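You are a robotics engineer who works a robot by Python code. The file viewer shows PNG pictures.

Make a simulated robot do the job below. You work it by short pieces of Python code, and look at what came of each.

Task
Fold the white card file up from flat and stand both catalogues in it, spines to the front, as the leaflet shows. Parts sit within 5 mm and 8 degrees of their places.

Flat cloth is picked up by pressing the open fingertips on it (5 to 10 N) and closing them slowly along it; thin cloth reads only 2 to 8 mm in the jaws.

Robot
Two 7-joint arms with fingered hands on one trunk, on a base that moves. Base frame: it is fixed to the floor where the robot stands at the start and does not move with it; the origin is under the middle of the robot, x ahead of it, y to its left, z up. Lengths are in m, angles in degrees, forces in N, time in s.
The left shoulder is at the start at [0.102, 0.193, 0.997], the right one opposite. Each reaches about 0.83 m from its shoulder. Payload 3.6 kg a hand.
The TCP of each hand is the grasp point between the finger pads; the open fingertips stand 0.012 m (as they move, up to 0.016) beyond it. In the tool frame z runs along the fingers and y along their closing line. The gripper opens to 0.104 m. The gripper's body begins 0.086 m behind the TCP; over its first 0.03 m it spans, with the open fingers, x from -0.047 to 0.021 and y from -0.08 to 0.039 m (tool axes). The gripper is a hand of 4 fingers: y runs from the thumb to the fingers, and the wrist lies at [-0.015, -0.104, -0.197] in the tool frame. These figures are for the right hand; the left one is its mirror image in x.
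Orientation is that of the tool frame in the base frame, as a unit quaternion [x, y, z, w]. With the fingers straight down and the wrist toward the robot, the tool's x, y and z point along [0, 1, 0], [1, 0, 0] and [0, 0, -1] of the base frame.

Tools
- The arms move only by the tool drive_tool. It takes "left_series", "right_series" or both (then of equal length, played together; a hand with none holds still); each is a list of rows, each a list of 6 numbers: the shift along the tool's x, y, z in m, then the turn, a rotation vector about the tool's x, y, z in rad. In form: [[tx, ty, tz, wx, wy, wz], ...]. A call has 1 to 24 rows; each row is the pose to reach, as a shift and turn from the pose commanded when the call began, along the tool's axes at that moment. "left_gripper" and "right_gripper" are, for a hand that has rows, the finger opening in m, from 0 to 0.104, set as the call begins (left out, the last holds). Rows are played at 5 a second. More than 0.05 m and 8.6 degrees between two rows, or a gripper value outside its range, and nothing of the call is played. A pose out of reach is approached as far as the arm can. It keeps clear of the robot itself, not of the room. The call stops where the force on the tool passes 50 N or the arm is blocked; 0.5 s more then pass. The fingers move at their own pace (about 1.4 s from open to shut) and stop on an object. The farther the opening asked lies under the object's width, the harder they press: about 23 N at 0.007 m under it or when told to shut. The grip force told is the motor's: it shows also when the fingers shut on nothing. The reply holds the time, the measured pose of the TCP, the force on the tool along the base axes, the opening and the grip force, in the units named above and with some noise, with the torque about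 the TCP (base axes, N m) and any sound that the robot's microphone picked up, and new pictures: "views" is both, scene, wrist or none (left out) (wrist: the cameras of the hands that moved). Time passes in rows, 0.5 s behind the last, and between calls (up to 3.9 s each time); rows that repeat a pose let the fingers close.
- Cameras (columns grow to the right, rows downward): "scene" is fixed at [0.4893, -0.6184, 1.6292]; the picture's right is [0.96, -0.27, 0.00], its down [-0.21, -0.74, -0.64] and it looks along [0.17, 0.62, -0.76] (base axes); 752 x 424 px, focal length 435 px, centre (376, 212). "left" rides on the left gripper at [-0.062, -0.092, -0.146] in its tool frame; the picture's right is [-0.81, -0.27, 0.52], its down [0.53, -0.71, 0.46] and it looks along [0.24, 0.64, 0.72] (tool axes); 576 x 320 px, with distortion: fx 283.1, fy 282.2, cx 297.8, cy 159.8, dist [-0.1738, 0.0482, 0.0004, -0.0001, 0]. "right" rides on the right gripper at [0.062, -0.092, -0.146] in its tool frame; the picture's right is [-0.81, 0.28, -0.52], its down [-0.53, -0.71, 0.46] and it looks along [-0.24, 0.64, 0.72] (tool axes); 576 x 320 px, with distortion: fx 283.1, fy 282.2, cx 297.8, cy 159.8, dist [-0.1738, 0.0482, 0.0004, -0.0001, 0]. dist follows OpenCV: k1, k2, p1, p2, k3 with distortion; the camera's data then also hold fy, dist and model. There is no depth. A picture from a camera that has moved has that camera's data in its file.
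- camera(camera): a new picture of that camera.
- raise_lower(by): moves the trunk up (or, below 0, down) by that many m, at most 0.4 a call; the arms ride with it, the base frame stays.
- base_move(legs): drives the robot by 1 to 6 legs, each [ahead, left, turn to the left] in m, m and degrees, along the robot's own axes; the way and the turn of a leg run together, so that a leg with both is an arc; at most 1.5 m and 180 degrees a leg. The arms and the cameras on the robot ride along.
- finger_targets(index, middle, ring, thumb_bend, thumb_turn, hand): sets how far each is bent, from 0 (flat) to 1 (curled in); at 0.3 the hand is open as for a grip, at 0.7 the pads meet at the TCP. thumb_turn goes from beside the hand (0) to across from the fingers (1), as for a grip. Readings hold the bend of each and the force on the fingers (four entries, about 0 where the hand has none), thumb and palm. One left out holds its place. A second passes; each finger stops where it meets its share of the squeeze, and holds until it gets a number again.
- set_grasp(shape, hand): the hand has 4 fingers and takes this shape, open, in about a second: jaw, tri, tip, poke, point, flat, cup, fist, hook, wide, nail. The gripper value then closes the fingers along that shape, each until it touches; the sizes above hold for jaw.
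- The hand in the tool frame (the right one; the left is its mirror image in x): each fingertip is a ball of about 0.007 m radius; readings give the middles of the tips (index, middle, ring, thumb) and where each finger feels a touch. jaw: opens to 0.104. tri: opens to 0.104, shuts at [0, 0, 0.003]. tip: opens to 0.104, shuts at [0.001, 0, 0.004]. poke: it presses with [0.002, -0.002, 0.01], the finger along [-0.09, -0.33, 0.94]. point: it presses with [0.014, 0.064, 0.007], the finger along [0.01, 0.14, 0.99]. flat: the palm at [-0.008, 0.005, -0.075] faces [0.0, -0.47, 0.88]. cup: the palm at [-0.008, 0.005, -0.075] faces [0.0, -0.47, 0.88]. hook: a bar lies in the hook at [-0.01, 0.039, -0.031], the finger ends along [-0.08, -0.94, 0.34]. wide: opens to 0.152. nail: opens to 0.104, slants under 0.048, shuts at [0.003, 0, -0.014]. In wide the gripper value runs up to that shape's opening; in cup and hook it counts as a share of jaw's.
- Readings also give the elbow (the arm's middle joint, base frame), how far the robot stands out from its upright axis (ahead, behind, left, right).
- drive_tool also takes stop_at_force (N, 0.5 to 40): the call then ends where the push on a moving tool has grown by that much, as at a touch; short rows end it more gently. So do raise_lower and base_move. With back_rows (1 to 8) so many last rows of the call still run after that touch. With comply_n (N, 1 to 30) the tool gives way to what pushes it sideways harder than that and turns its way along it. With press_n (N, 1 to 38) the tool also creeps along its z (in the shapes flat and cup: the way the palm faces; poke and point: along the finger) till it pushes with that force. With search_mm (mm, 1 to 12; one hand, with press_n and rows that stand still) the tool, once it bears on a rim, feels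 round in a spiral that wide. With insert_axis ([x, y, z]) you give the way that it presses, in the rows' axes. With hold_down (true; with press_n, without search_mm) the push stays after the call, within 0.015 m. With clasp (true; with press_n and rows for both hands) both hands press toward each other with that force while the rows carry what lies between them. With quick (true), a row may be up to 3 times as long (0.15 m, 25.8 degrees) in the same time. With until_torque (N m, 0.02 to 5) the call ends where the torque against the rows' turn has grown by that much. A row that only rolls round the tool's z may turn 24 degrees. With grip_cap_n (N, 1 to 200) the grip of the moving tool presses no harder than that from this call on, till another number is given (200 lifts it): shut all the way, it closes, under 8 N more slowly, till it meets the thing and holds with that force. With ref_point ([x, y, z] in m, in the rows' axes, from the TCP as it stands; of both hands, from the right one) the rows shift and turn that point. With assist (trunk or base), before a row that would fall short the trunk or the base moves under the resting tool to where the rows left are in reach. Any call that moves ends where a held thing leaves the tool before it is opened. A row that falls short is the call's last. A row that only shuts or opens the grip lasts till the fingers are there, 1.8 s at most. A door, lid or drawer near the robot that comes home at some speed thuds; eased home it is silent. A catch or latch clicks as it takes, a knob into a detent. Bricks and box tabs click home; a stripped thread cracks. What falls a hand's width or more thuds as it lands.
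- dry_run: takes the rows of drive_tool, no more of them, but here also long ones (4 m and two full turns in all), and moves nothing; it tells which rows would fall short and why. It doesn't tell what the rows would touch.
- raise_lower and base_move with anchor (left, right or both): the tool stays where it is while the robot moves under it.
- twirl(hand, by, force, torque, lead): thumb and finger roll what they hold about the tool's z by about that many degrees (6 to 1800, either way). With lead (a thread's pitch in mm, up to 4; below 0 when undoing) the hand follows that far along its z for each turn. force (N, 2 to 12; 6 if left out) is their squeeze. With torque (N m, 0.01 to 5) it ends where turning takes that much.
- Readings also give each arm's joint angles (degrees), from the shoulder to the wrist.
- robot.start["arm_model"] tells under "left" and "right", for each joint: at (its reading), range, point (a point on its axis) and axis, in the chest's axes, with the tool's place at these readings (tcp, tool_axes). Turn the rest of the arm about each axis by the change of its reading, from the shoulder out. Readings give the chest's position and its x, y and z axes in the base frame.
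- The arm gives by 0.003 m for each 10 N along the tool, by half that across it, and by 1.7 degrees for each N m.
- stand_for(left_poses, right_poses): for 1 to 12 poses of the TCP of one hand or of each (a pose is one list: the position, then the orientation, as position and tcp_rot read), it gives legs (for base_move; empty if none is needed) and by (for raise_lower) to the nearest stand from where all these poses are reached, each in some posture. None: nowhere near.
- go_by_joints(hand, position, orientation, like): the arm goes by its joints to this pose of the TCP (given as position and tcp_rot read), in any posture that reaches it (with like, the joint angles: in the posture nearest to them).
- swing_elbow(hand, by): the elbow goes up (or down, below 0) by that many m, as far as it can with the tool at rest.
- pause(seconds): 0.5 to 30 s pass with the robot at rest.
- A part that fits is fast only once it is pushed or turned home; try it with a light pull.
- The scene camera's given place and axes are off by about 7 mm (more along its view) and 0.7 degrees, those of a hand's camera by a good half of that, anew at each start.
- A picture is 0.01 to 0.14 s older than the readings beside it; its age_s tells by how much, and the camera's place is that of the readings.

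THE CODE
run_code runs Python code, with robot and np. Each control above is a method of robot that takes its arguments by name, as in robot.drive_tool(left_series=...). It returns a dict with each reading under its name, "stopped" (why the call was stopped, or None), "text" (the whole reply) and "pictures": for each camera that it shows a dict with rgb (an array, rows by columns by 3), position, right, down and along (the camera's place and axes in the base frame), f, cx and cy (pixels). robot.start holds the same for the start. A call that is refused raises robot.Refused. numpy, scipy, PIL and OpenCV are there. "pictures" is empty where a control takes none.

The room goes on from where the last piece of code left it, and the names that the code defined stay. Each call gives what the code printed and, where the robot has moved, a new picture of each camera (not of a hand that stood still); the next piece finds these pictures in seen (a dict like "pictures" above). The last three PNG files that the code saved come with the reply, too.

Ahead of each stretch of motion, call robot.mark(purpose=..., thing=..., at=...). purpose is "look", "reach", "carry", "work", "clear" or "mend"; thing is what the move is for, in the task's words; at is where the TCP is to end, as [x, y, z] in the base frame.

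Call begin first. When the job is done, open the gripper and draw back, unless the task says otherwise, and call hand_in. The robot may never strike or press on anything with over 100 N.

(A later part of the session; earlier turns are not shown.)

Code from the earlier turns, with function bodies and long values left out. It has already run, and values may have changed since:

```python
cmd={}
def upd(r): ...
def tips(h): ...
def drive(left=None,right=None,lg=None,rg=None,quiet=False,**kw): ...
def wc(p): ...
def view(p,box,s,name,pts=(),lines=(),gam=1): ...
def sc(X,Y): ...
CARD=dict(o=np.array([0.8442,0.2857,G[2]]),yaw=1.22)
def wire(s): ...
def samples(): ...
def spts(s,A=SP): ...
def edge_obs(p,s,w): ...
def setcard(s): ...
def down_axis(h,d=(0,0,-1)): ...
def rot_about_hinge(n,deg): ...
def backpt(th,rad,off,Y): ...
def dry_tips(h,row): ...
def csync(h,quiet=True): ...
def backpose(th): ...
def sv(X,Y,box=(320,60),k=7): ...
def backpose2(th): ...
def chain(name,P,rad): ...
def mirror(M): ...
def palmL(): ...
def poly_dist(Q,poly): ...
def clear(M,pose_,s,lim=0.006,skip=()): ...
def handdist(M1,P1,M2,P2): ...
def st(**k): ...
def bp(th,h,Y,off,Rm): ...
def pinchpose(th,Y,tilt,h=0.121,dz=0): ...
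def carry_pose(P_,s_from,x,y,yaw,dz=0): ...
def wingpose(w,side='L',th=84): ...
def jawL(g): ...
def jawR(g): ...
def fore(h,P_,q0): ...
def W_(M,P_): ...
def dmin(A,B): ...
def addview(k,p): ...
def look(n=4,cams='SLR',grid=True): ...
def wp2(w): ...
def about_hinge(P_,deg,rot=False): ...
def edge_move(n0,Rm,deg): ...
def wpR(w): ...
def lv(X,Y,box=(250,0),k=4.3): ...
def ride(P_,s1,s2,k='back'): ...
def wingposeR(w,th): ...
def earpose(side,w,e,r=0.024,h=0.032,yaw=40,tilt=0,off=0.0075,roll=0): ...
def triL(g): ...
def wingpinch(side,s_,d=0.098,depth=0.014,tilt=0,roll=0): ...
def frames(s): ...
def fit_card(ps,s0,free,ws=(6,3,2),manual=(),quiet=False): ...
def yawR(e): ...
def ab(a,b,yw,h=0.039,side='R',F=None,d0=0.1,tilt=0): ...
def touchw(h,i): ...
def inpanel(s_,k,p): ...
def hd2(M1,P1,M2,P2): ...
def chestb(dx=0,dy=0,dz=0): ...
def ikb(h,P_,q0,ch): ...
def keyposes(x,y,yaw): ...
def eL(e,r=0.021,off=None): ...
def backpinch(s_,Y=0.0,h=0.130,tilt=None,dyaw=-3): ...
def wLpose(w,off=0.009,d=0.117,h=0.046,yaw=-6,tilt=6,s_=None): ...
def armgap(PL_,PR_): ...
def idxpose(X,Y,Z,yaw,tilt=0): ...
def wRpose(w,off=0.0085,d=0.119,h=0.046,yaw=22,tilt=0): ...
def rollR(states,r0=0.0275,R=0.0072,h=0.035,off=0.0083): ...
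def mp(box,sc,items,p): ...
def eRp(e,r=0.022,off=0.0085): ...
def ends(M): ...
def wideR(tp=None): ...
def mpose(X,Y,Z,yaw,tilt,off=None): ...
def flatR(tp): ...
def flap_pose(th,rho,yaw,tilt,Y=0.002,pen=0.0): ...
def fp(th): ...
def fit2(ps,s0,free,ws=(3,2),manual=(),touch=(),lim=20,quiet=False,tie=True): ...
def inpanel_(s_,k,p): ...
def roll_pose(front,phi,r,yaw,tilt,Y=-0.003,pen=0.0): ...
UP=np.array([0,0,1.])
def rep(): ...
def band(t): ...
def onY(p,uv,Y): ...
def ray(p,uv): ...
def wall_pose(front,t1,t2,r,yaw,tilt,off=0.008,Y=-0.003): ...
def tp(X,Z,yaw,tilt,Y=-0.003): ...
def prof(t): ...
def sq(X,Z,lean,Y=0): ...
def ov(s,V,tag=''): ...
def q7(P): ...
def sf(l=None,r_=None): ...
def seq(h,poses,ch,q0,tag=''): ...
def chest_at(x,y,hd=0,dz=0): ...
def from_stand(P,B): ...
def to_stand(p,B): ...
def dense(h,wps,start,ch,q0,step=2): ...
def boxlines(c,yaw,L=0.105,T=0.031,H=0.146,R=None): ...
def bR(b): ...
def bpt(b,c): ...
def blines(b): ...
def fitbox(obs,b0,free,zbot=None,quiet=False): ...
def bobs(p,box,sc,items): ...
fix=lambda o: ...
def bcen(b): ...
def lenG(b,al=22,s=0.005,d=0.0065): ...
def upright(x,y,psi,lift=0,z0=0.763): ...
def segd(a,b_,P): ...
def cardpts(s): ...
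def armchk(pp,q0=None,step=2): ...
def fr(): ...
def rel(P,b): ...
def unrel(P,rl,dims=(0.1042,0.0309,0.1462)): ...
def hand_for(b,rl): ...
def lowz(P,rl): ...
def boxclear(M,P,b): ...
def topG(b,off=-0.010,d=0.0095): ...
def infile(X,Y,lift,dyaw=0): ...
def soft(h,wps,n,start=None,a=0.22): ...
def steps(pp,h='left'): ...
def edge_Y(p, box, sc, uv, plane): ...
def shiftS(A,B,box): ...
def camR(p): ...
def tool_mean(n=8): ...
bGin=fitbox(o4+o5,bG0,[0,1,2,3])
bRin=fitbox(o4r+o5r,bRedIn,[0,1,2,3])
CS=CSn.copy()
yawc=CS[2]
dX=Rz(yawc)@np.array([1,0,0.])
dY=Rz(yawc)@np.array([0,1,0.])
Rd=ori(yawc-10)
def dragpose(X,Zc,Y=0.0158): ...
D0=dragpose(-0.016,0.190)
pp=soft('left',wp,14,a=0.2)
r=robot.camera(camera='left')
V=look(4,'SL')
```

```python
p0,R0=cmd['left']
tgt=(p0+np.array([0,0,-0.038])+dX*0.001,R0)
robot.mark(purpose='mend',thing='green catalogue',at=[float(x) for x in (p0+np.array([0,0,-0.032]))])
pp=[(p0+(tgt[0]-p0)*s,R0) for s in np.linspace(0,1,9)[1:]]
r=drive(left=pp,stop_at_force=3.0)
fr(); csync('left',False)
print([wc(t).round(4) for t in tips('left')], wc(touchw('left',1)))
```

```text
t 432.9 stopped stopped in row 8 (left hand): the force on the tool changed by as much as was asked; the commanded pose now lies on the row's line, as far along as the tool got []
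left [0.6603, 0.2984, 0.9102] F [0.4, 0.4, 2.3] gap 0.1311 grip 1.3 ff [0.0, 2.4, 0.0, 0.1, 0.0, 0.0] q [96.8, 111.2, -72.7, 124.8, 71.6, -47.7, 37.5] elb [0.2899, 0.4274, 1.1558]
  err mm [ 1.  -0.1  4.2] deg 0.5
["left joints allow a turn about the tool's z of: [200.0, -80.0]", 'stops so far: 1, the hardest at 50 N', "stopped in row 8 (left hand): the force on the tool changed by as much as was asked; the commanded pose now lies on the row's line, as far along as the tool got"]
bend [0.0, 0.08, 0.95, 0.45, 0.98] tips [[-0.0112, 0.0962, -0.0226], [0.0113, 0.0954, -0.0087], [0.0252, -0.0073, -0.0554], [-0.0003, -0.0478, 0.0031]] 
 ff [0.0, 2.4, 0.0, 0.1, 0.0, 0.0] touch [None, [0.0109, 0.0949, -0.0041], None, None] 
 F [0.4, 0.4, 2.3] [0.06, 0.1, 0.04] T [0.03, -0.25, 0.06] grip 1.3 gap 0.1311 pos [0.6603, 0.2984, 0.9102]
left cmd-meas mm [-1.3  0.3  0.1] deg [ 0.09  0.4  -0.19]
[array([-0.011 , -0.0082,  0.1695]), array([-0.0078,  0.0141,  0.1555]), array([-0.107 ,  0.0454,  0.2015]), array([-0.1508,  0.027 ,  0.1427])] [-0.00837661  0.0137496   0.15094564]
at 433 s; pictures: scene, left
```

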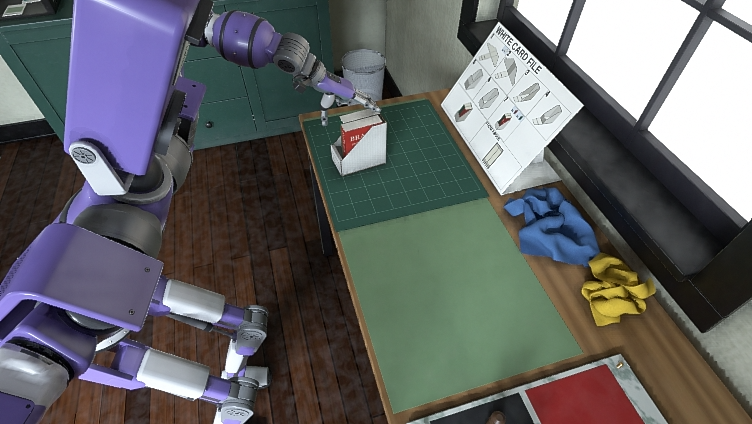

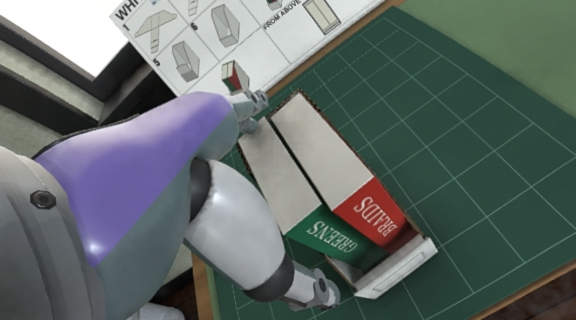

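```python
p0,R0=cmd['left']
robot.mark(purpose='mend',thing='green catalogue',at=[float(x) for x in (p0-dX*0.009)])
ss=[0,0,0,0.04,0.12,0.25,0.4,0.55,0.7,0.85,0.95,1,1,1]
pp=[(p0-dX*0.009*s,R0) for s in ss]
r=drive(left=pp,press_n=6.5)
fr(); csync('left',False)
print([wc(t).round(4) for t in tips('left')], wc(touchw('left',1)))
V=look(4,'SL')
view(V['L'],(230,80,460,310),4,'l.png',pts=tips('left'),lines=blines(bGin)+blines(bRin))
view(V['S'],(300,60,420,190),7,'s.png',lines=blines(bGin)+blines(bRin))
```

```text
t 436.2 stopped None []
left [0.6525, 0.2968, 0.9047] F [3.1, 0.3, 6.5] gap 0.1295 grip 3.7 ff [0.0, 6.6, 0.1, 0.1, 0.0, 0.0] q [96.5, 113.0, -74.3, 127.0, 69.1, -45.4, 39.5] elb [0.284, 0.4257, 1.1594]
  err mm [ 2.4 -0.6 -5.7] deg 1.3
["left joints allow a turn about the tool's z of: [200.0, -80.0]", 'stops so far: 1, the hardest at 50 N']
bend [0.02, 0.06, 0.95, 0.45, 0.98] tips [[-0.0112, 0.0941, -0.0216], [0.0103, 0.0973, -0.0124], [0.0252, -0.0073, -0.0554], [-0.0003, -0.0478, 0.0031]] 
 ff [0.0, 6.6, 0.1, 0.1, 0.0, 0.0] touch [None, [0.0117, 0.098, -0.0073], None, None] 
 F [3.1, 0.3, 6.5] [3.48, 0.81, 6.29] T [0.05, -0.62, 0.05] grip 3.7 gap 0.1295 pos [0.6525, 0.2968, 0.9047]
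left cmd-meas mm [-1.7  0.7 -2.5] deg [ 0.02  1.3  -0.17]
[array([-0.0214, -0.0083,  0.1644]), array([-0.0143,  0.0123,  0.1553]), array([-0.1158,  0.045 ,  0.1959]), array([-0.1587,  0.0265,  0.1365])] [-0.01329328  0.01357837  0.15020612]
at 436 s; pictures: scene, left, l.png, s.png
```

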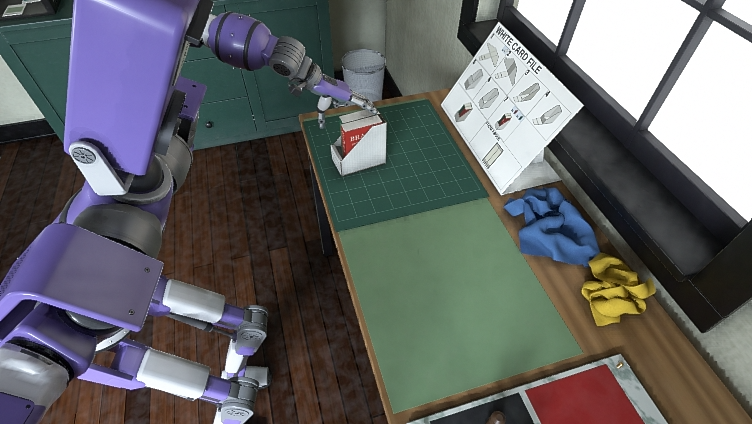

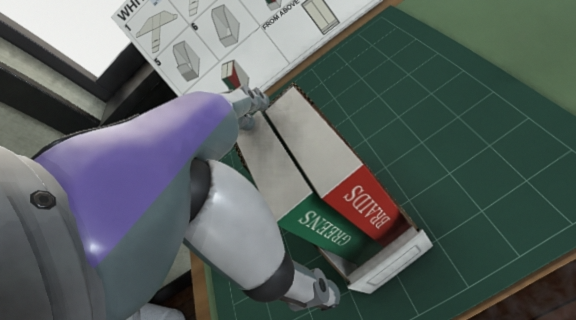

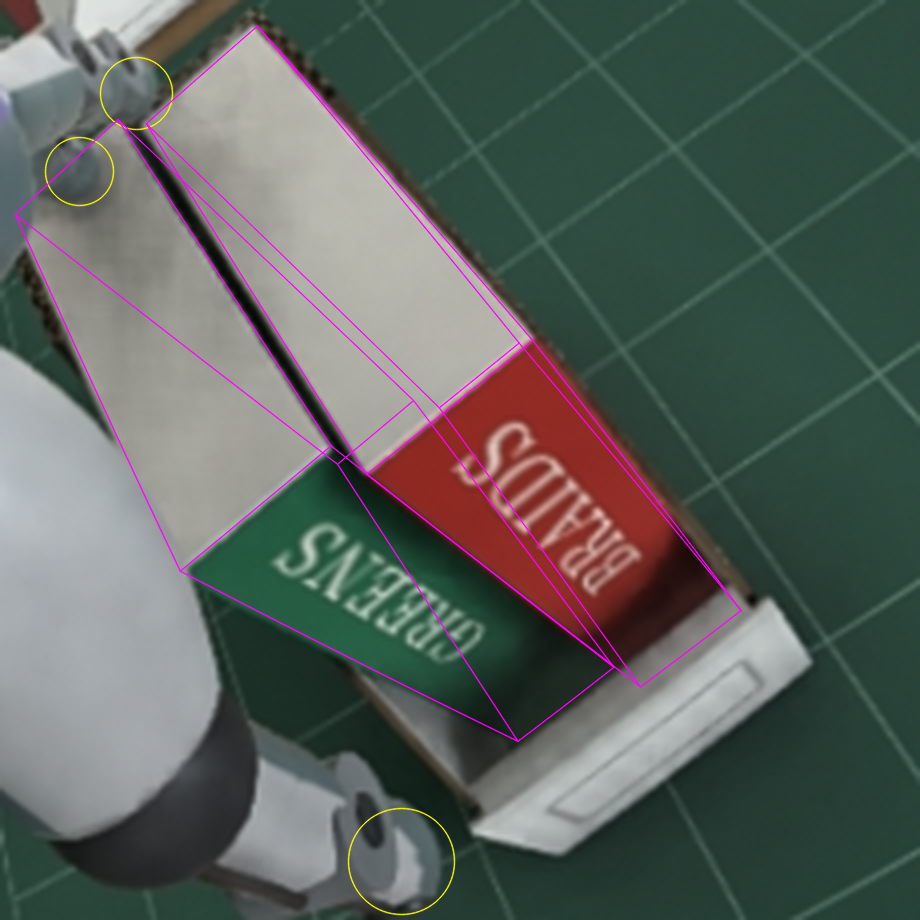

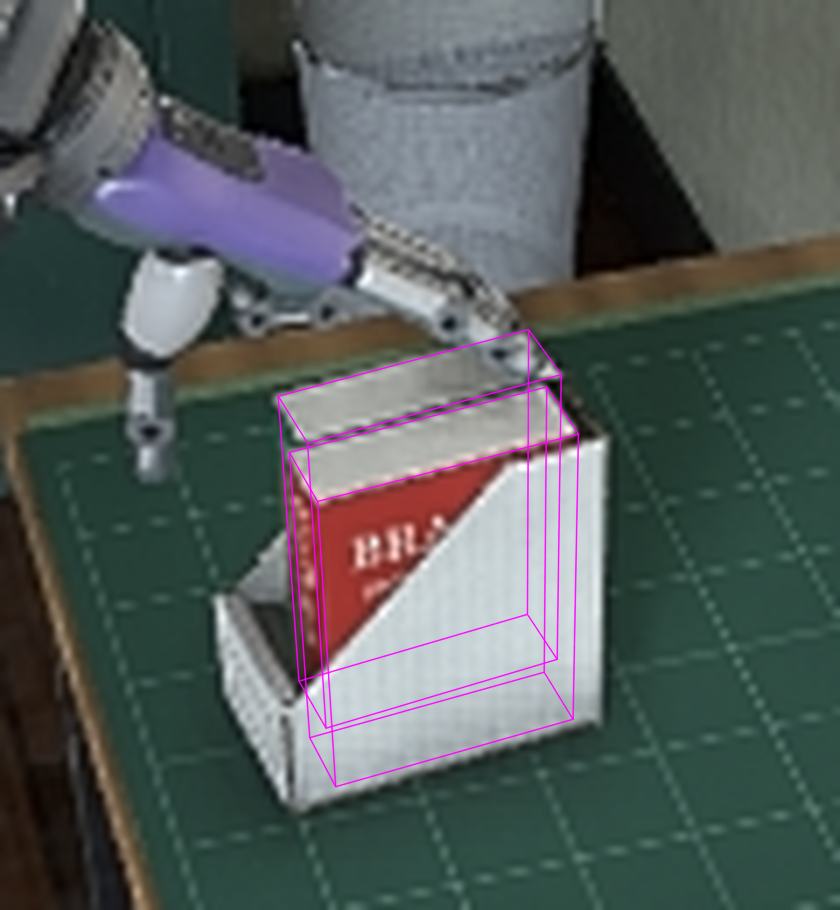

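```python
print(CS); print({k:v for k,v in CARD.items()})
W=wire(CS)
for L_ in W: print(np.round([wc(p)*1000 for p in L_],0).tolist())
view(V['S'],(335,90,400,150),14,'s.png',pts=tips('left'),lines=W)
view(V['S'],(335,90,400,150),14,'s2.png')
```

```text
[7.65700000e-01 2.94500000e-01 8.35000000e+00 9.00116798e+01
 9.10000000e+01 9.07000000e+01 9.00000000e+01 9.00000000e+01
 8.86952133e+01 9.00000000e+01 9.00000000e+01 3.38802648e-03
 0.00000000e+00 0.00000000e+00]
{'o': array([0.7657    , 0.2945    , 0.76401256]), 'yaw': np.float64(8.35)}
[[0.0, 38.0, 1.0], [-134.0, 38.0, 1.0], [-134.0, -38.0, 1.0], [-0.0, -38.0, 1.0], [0.0, 38.0, 1.0]]
[[-0.0, 37.0, 1.0], [-0.0, 37.0, 146.0], [-0.0, -37.0, 146.0], [0.0, -37.0, 1.0], [-0.0, 37.0, 1.0]]
[[-134.0, 38.0, 1.0], [-136.0, 38.0, 57.0], [-136.0, -38.0, 57.0], [-134.0, -38.0, 1.0], [-134.0, 38.0, 1.0]]
[[-136.0, 34.0, 57.0], [-129.0, 34.0, 58.0], [-129.0, -34.0, 58.0], [-136.0, -34.0, 57.0], [-136.0, 34.0, 57.0]]
[[-129.0, 34.0, 58.0], [-128.0, 31.0, 5.0], [-128.0, 14.0, 5.0], [-128.0, 14.0, 2.0], [-128.0, -14.0, 2.0], [-128.0, -15.0, 5.0], [-128.0, -32.0, 5.0], [-129.0, -34.0, 58.0], [-129.0, 34.0, 58.0]]
[[-0.0, 37.0, 3.0], [-0.0, 37.0, 146.0], [-41.0, 36.0, 146.0], [-132.0, 34.0, 55.0], [-132.0, 35.0, 3.0], [-0.0, 37.0, 3.0]]
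[[-132.0, 35.0, 4.0], [-132.0, 34.0, 53.0], [-131.0, 16.0, 53.0], [-131.0, 1.0, 43.0], [-131.0, 1.0, 7.0], [-131.0, 5.0, 4.0], [-132.0, 35.0, 4.0]]
[[-0.0, -37.0, 3.0], [-0.0, -37.0, 146.0], [-41.0, -36.0, 146.0], [-132.0, -35.0, 55.0], [-132.0, -35.0, 3.0], [-0.0, -37.0, 3.0]]
[[-132.0, -35.0, 4.0], [-132.0, -35.0, 53.0], [-131.0, -16.0, 53.0], [-131.0, -2.0, 43.0], [-131.0, -2.0, 7.0], [-131.0, -5.0, 4.0], [-132.0, -35.0, 4.0]]
[[-126.0, 16.0, 1.0], [-131.0, 16.0, 1.0], [-131.0, -16.0, 1.0], [-126.0, -16.0, 1.0], [-126.0, 16.0, 1.0]]
at 436 s; pictures: s.png, s2.png
```

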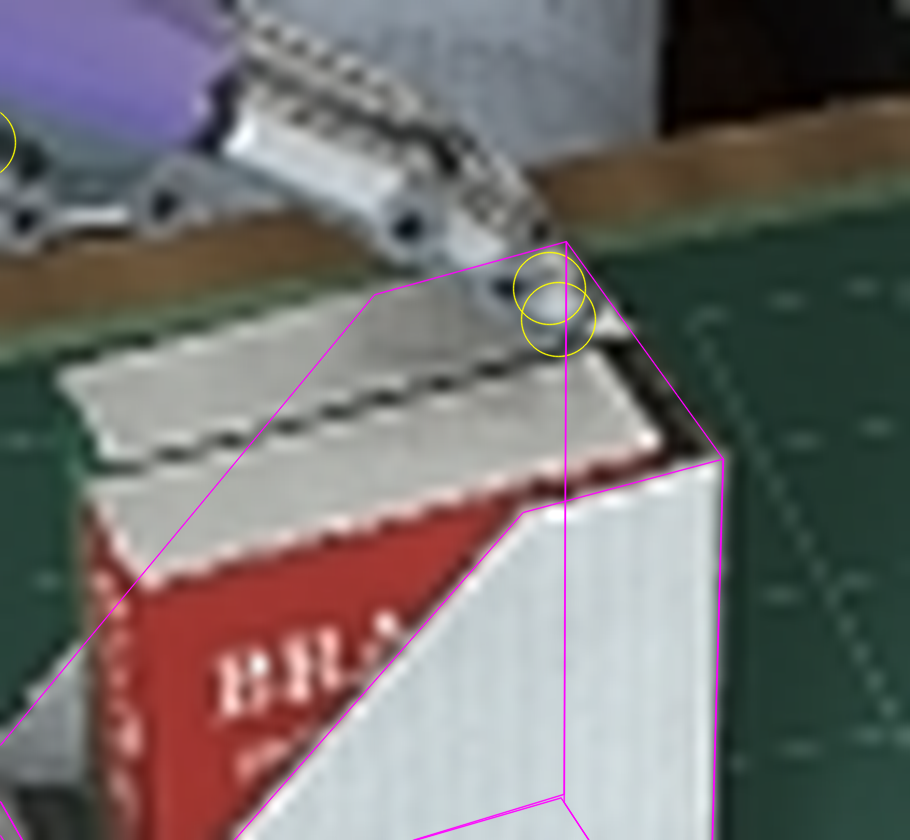

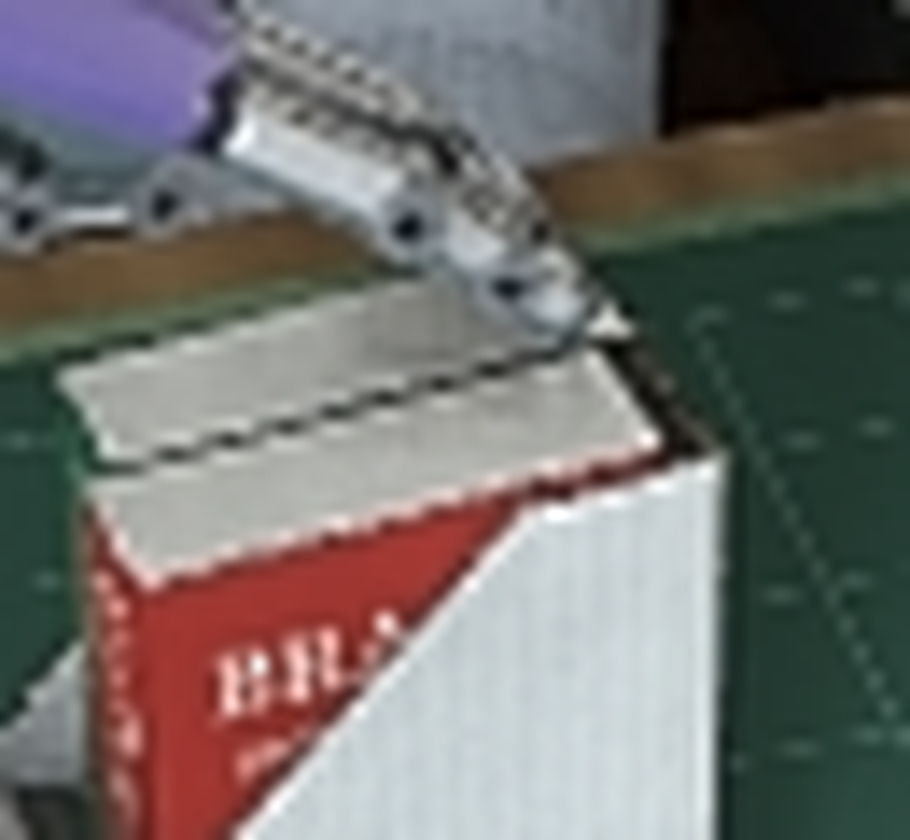

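```python
p0,R0=cmd['left']
sh=lambda x,y,z:(p0+(dX*x+dY*y+UP*z)*1e-3,R0)
wps=[sh(3,0.5,9),sh(10,1.5,14.5),sh(19,2.5,14.5),sh(21.5,2.5,11.5),sh(19.5,2.5,7.5),sh(16.5,2.5,2.0)]
pp=[sh(1,0,4.5),sh(4,0.5,10.5),sh(11,1.5,14.5),sh(18,2.5,14.5),sh(21.5,2.5,12.5),sh(21,2.5,9.5),sh(19.5,2.5,7),sh(18,2.5,4.5),sh(16.5,2.5,2.0)]
robot.mark(purpose='mend',thing='green catalogue',at=[float(x) for x in pp[-1][0]])
r=drive(left=pp)
fr()
print([wc(t).round(4) for t in tips('left')], wc(touchw('left',1)))
V=look(4,'SL')
view(V['L'],(230,80,460,310),4,'l.png',pts=tips('left'),lines=blines(bGin)+blines(bRin))
view(V['S'],(300,60,420,190),7,'s.png',lines=blines(bGin)+blines(bRin))
```

```text
t 438.5 stopped None []
left [0.6687, 0.3022, 0.9042] F [1.0, 0.3, 0.4] gap 0.1295 grip 0.6 ff [0.0, 1.4, 0.0, 0.0, 0.0, 0.0] q [95.2, 110.0, -72.4, 122.9, 71.6, -46.7, 37.0] elb [0.2985, 0.4299, 1.1562]
  err mm [ 2.  -0.1  0. ] deg 0.3
["left joints allow a turn about the tool's z of: [190.0, -80.0]", 'stops so far: 1, the hardest at 50 N']
bend [0.02, 0.06, 0.95, 0.45, 0.98] tips [[-0.0112, 0.0941, -0.0216], [0.0103, 0.0973, -0.0124], [0.0252, -0.0073, -0.0554], [-0.0003, -0.0478, 0.0031]] 
 ff [0.0, 1.4, 0.0, 0.0, 0.0, 0.0] touch [None, [0.0096, 0.092, -0.0089], None, None] 
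 F [1.0, 0.3, 0.4] [3.48, 0.81, 6.29] T [-0.01, -0.08, 0.04] grip 0.6 gap 0.1295 pos [0.6687, 0.3022, 0.9042]
[array([-0.0041, -0.0054,  0.1622]), array([0.0027, 0.0153, 0.153 ]), array([-0.098 ,  0.0477,  0.1956]), array([-0.142 ,  0.0296,  0.1369])] [-0.00260312  0.01548477  0.14949011]
at 439 s; pictures: scene, left, l.png, s.png
```

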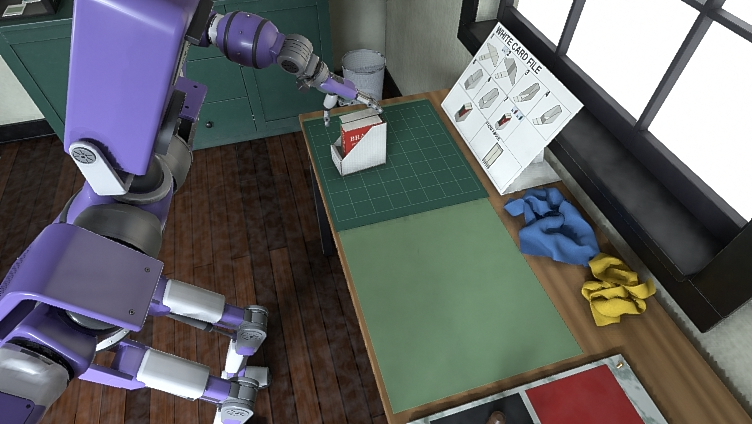

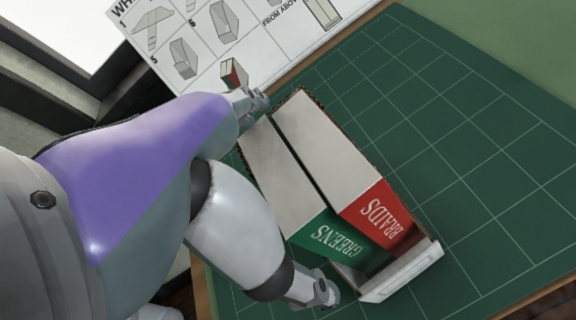

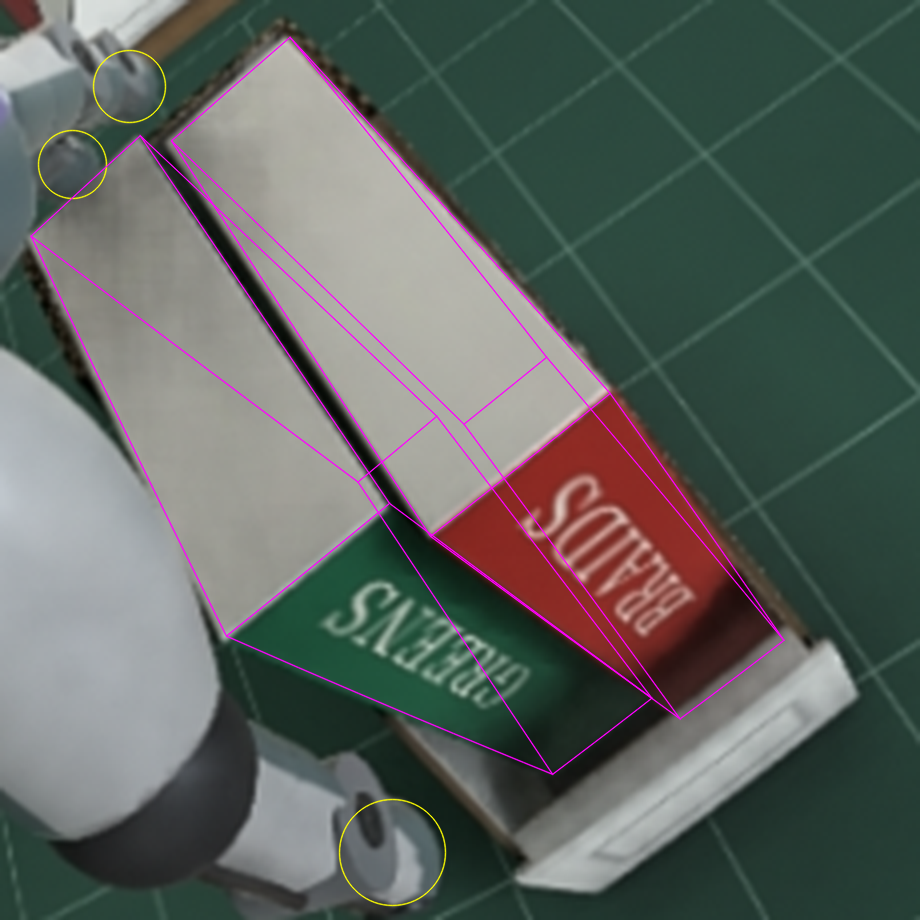

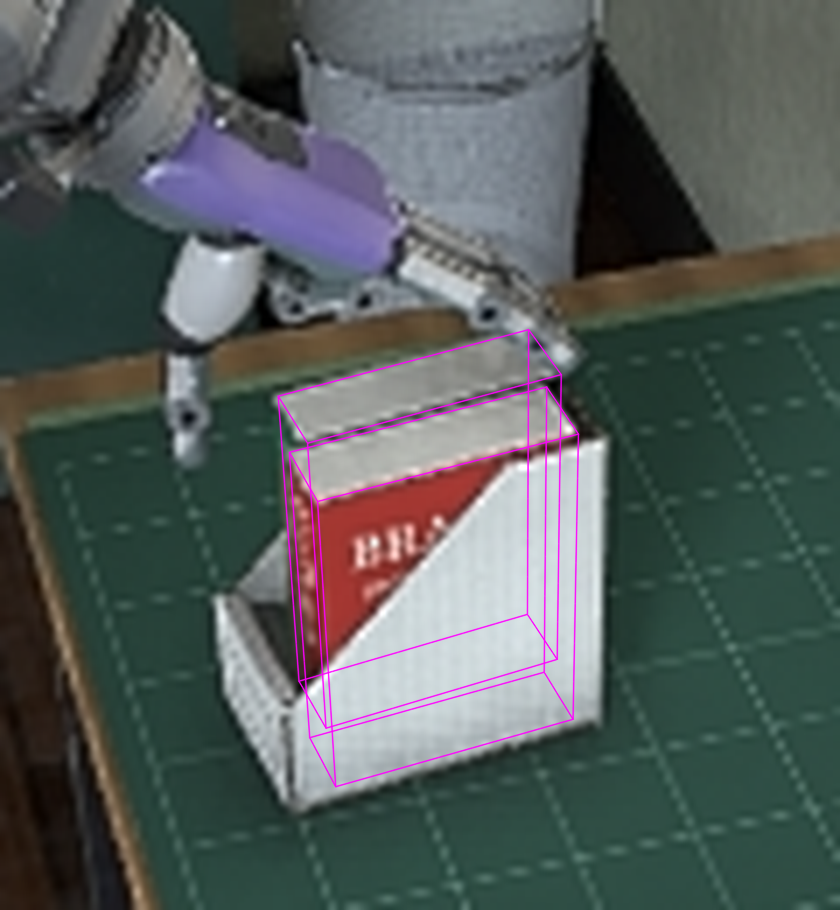

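```python
p0,R0=cmd['left']
sh=lambda x,y,z:(p0+(dX*x+dY*y+UP*z)*1e-3,R0)
pp=[sh(-0.8,0,-0.5),sh(-2.2,0,-1.0),sh(-4,0,-1.4),sh(-6,0,-1.6),sh(-8,0,-1.6),sh(-9.3,0,-1.6),sh(-10,0,-1.6)]
robot.mark(purpose='mend',thing='green catalogue',at=[float(x) for x in pp[-1][0]])
r=drive(left=pp,stop_at_force=12)
fr()
print([wc(t).round(4) for t in tips('left')], wc(touchw('left',1)))
V=look(4,'SL')
view(V['L'],(230,80,460,310),4,'l.png',pts=tips('left'),lines=blines(bGin)+blines(bRin))
view(V['S'],(300,60,420,190),7,'s.png',lines=blines(bGin)+wire(CS))
```

```text
t 440.4 stopped None []
left [0.658, 0.2981, 0.9046] F [2.5, -0.1, 3.7] gap 0.1295 grip 1.8 ff [0.1, 3.8, 0.0, 0.0, 0.0, 0.0] q [95.1, 111.7, -72.9, 125.1, 70.8, -45.8, 38.1] elb [0.2907, 0.4261, 1.1603]
  err mm [ 1.2 -2.8  2. ] deg 0.3
["left joints allow a turn about the tool's z of: [200.0, -80.0]", 'stops so far: 1, the hardest at 50 N']
bend [0.02, 0.08, 0.95, 0.45, 0.98] tips [[-0.0112, 0.0941, -0.0216], [0.0136, 0.0948, -0.0086], [0.0252, -0.0073, -0.0554], [-0.0003, -0.0478, 0.0031]] 
 ff [0.1, 3.8, 0.0, 0.0, 0.0, 0.0] touch [None, [0.0121, 0.0898, -0.0104], None, None] 
 F [2.5, -0.1, 3.7] [3.48, 0.81, 6.29] T [0.03, -0.25, -0.04] grip 1.8 gap 0.1295 pos [0.658, 0.2981, 0.9046]
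[array([-0.0154, -0.0081,  0.1627]), array([-0.0104,  0.0162,  0.1497]), array([-0.1092,  0.0453,  0.1959]), array([-0.1531,  0.0272,  0.1372])] [-0.01555629  0.01558045  0.1514962 ]
at 440 s; pictures: scene, left, l.png, s.png
```

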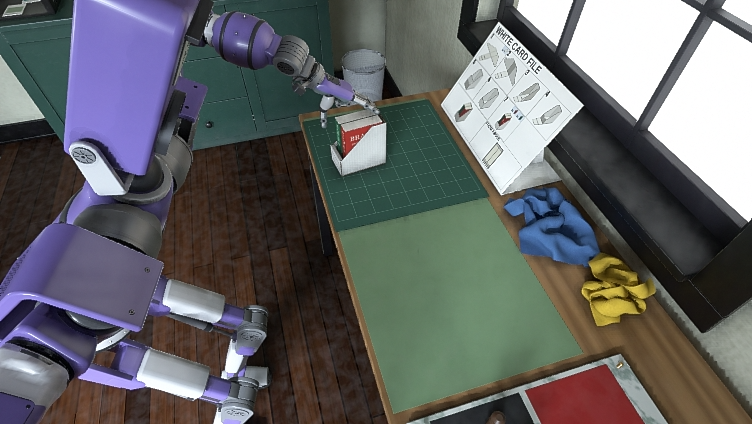

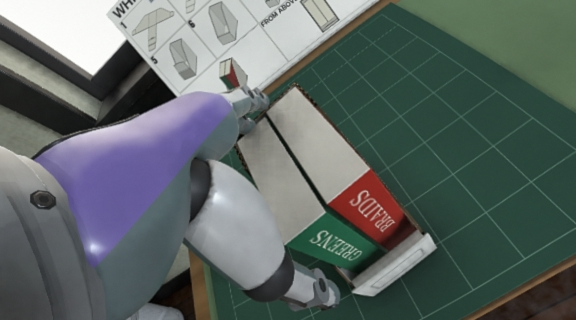

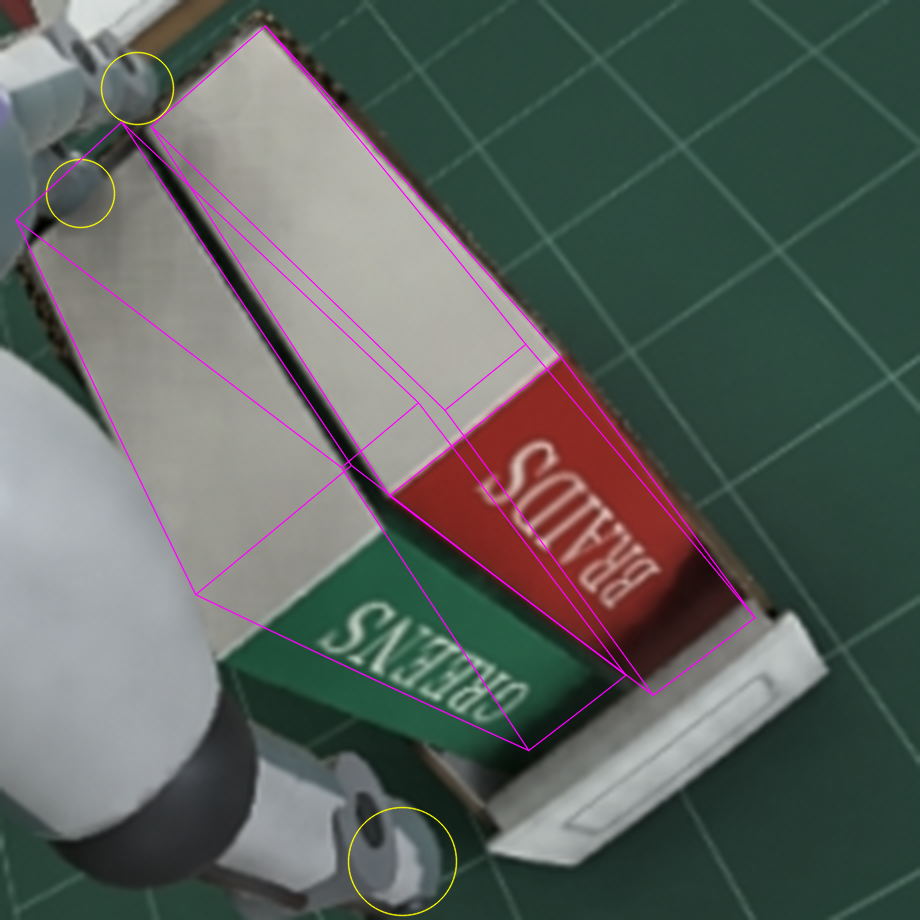

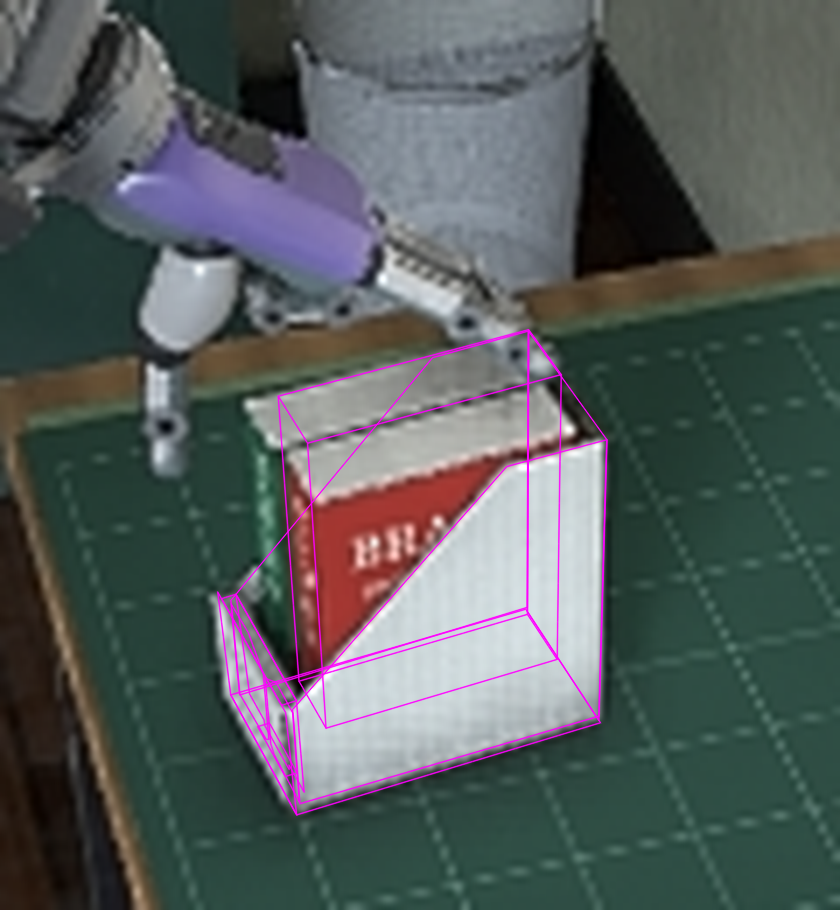

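```python
view(V['L'],(270,190,430,310),6,'l.png',gam=0.6)
view(V['S'],(325,100,395,180),12,'s.png',gam=0.8)
obs=bobs(V['L'],(230,80),4,[((-1,-1,0),(382,529)),((1,-1,0),(146,152))])+bobs(V['S'],(300,60),7,[((-1,1,0),(245,404)),((-1,-1,0),(273,450))])
b=fitbox(obs,bGin,[0,1,2,3]); print(wc(b[:3])*1000)
```

```text
box [0.6988 0.3014 0.913 ] [7.29 0.   0.  ] [104.2  30.9 146.2] res [ 0.2  0.4 -0.3 -0.3  0.8 -0.1  0.7  0.1]
[-65.20286754  16.54285836 148.94566264]
at 440 s; pictures: l.png, s.png
```

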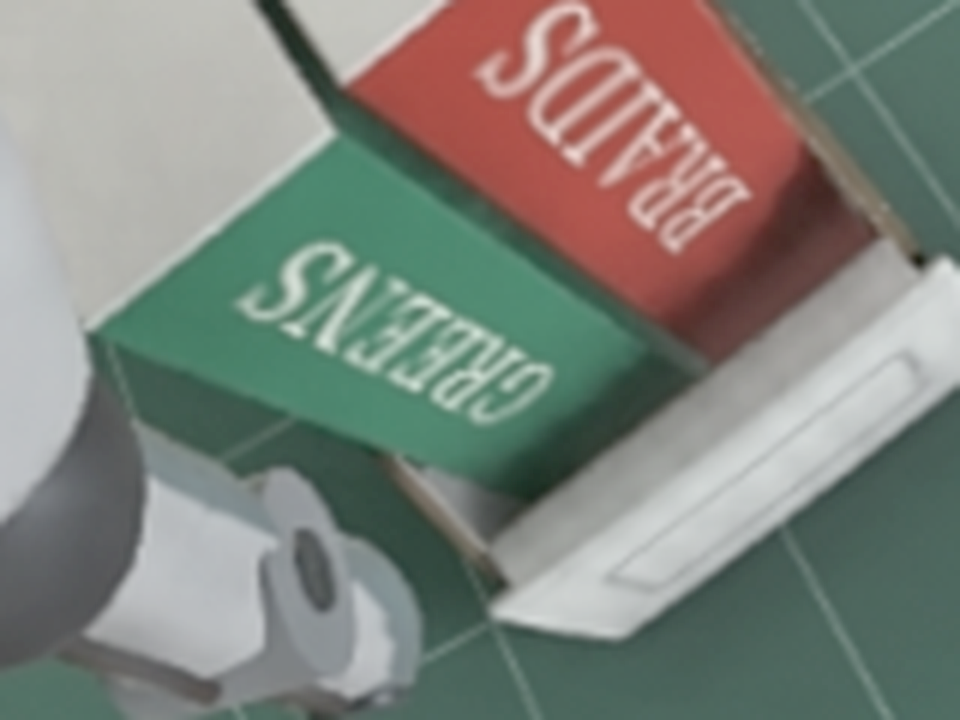

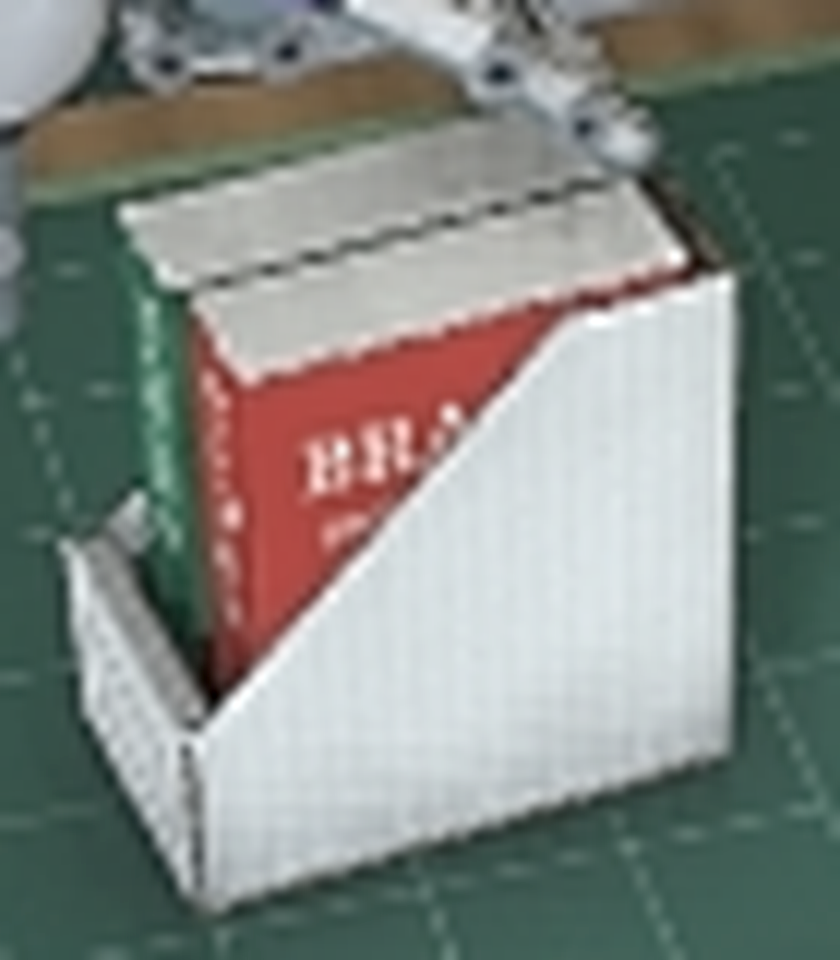

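```python
p0,R0=cmd['left']
sh=lambda x,y,z:(p0+(dX*x+dY*y+UP*z)*1e-3,R0)
pp=[sh(1.0,0,1.5),sh(2.5,0,4.5),sh(3.5,0,10),sh(3,0,20),sh(0,0,34),sh(-4,0,48),sh(-8,0,58),sh(-10,0,62)]
robot.mark(purpose='clear',thing='green catalogue',at=[float(x) for x in pp[-1][0]])
r=drive(left=pp)
fr()
V=look(6,'SL')
bG2=b.copy(); bG2[2]=bGin[2]
view(V['L'],(240,100,450,310),4.5,'l.png',lines=blines(bG2)+blines(bRin)+wire(CS))
view(V['L'],(240,100,450,310),4.5,'l2.png',gam=0.7)
view(V['S'],(325,100,395,180),12,'s.png',gam=0.8)
```

```text
t 442.4 stopped None []
left [0.6461, 0.2984, 0.9652] F [0.3, -0.8, 0.1] gap 0.1295 grip 0.0 ff [0.0, 0.1, 0.0, 0.0, 0.0, 0.1] q [98.6, 114.7, -63.5, 126.3, 81.9, -55.7, 32.4] elb [0.2749, 0.4227, 1.1666]
  err mm [-0.8 -1.   0.6] deg 0.2
["left joints allow a turn about the tool's z of: [130.0, -70.0]", 'stops so far: 1, the hardest at 50 N']
bend [0.02, 0.08, 0.95, 0.45, 0.98] tips [[-0.0112, 0.0941, -0.0216], [0.0106, 0.095, -0.0105], [0.0252, -0.0073, -0.0554], [-0.0003, -0.0478, 0.0031]] 
 ff [0.0, 0.1, 0.0, 0.0, 0.0, 0.1] touch [None, [0.0121, 0.0898, -0.0104], None, None] 
 F [0.3, -0.8, 0.1] [3.48, 0.81, 6.29] T [0.0, 0.01, -0.02] grip 0.0 gap 0.1295 pos [0.6461, 0.2984, 0.9652]
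at 442 s; pictures: scene, left, l.png, l2.png, s.png
```

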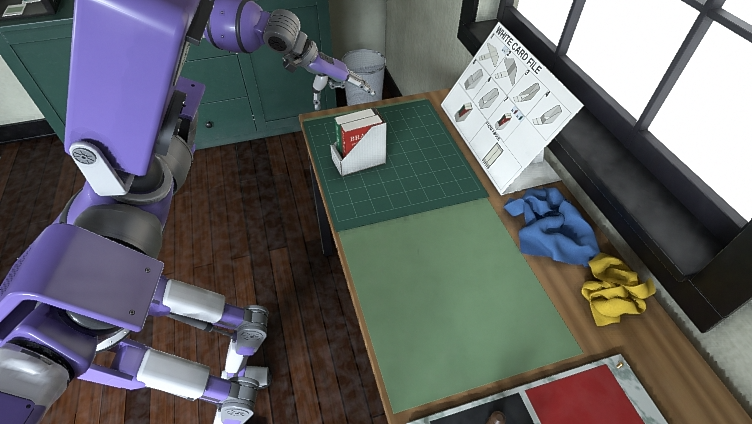

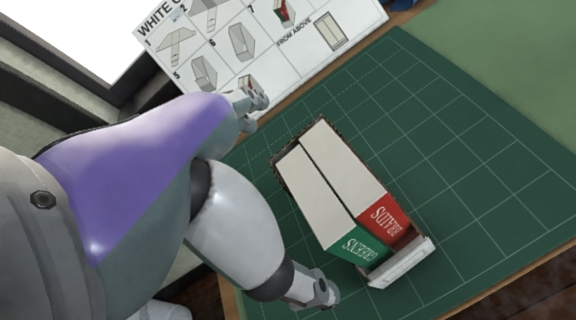

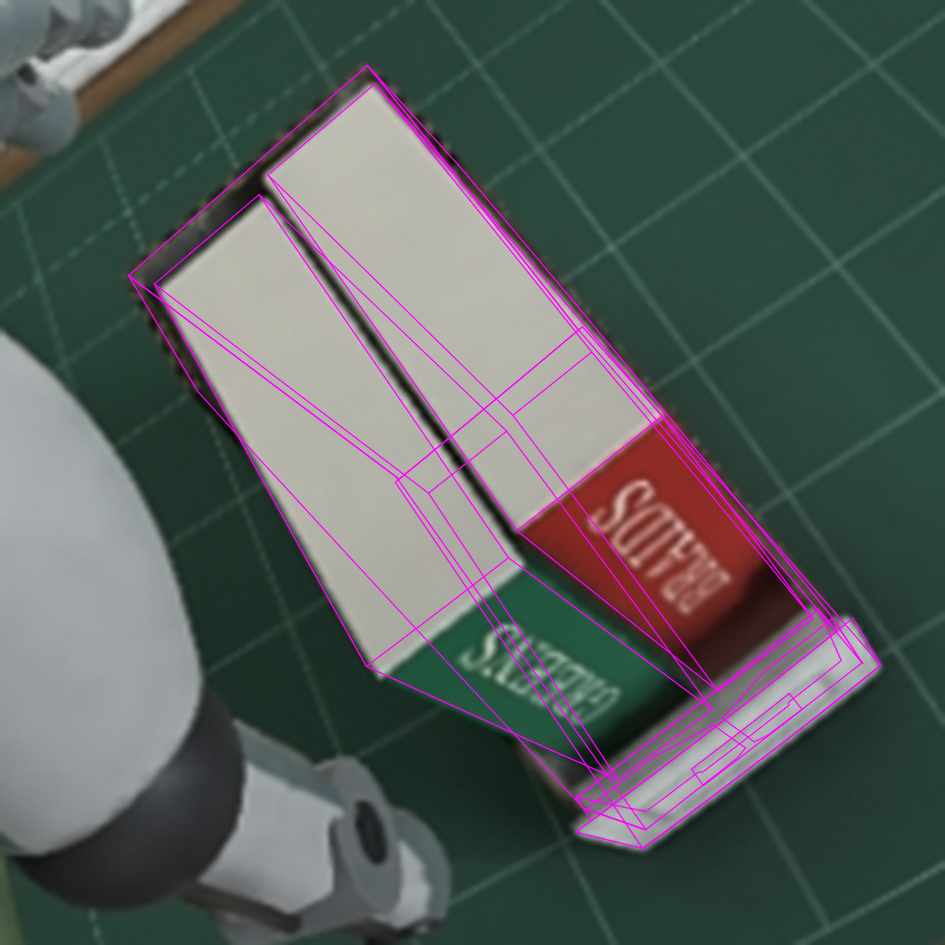

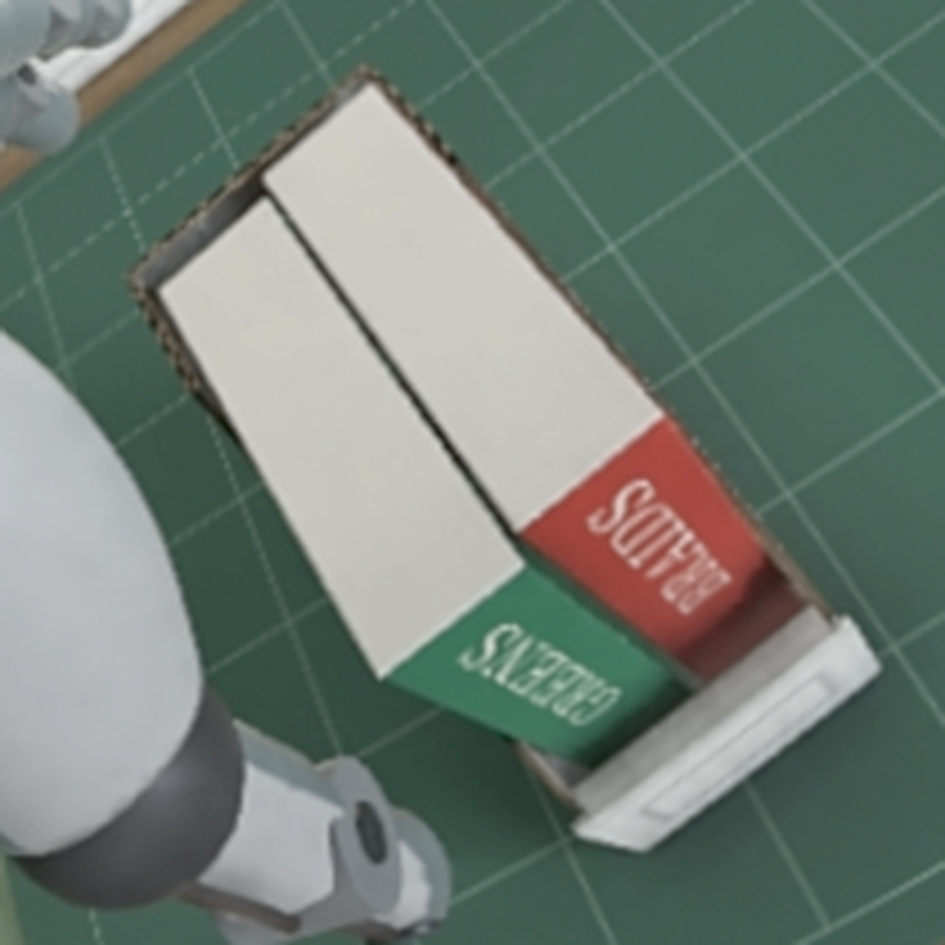

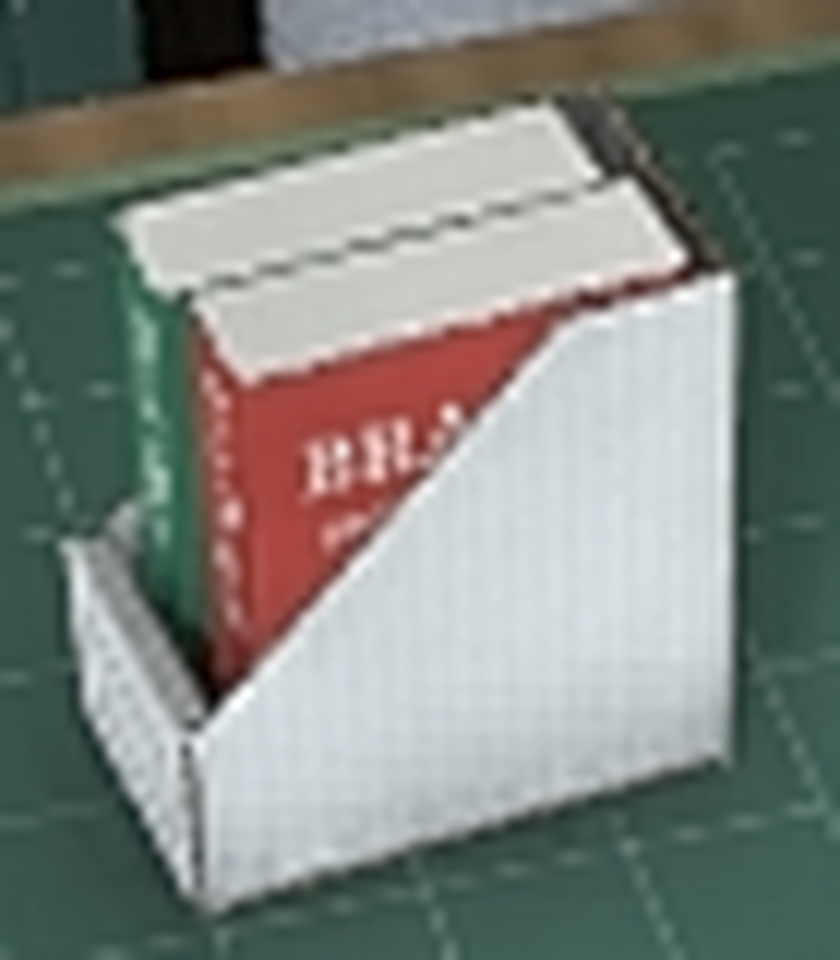

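```python
BL,sL,BS,sS=(240,100),4.5,(325,100),12
oG=bobs(V['L'],BL,sL,[((-1,-1,0),(524,565)),((-1,1,0),(381,679)),((1,-1,0),(269,197)),((1,1,0),(158,290))])+bobs(V['S'],BS,sS,[((-1,1,0),(118,220)),((1,1,0),(548,102)),((1,-1,0),(602,176)),((-1,-1,0),(165,295))])
oR=bobs(V['L'],BL,sL,[((-1,1,0),(519,533)),((-1,-1,0),(666,414)),((1,1,0),(265,177)),((1,-1,0),(372,83))])+bobs(V['S'],BS,sS,[((-1,1,0),(193,297)),((-1,-1,0),(243,381)),((1,1,0),(628,178)),((1,-1,0),(690,262))])
bG3=fitbox(oG,bG2,[0,1,2,3]); bR3=fitbox(oR,bRin,[0,1,2,3])
print('G',wc(bG3[:3])*1000,bG3[3]-yawc); print('R',wc(bR3[:3])*1000,bR3[3]-yawc)
bG4=fitbox(oG,bG2,[0,1,2,3,6,7]); bR4=fitbox(oR,bRin,[0,1,2,3,6,7])
print('G',wc(bG4[:3])*1000); print('R',wc(bR4[:3])*1000)
view(V['L'],(300,0,370,62),14,'leaf.png')
view(V['S'],(475,135,512,175),22,'leafS.png')
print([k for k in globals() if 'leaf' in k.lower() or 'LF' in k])
import os; print(sorted(os.listdir('.'))[:100])
```

```text
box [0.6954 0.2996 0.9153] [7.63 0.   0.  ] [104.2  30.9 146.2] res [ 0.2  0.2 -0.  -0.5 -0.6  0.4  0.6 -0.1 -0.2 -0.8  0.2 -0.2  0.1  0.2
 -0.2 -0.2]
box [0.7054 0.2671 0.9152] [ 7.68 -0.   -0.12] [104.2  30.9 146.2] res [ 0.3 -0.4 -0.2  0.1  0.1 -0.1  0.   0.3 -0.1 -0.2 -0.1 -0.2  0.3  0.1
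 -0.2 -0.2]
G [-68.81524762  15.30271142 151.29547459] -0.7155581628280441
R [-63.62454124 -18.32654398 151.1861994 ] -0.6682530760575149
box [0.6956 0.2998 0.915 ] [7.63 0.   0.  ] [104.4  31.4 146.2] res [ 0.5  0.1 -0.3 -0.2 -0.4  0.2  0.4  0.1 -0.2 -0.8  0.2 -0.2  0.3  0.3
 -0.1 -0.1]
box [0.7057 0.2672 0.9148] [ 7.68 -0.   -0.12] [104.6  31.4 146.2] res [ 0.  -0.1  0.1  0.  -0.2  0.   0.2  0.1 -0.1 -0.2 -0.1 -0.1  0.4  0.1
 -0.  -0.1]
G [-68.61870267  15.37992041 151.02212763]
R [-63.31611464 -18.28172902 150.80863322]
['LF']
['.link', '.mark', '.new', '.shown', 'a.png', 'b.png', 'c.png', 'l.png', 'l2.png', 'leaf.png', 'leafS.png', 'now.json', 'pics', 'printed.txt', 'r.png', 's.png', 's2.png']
at 442 s; pictures: leaf.png, leafS.png
```

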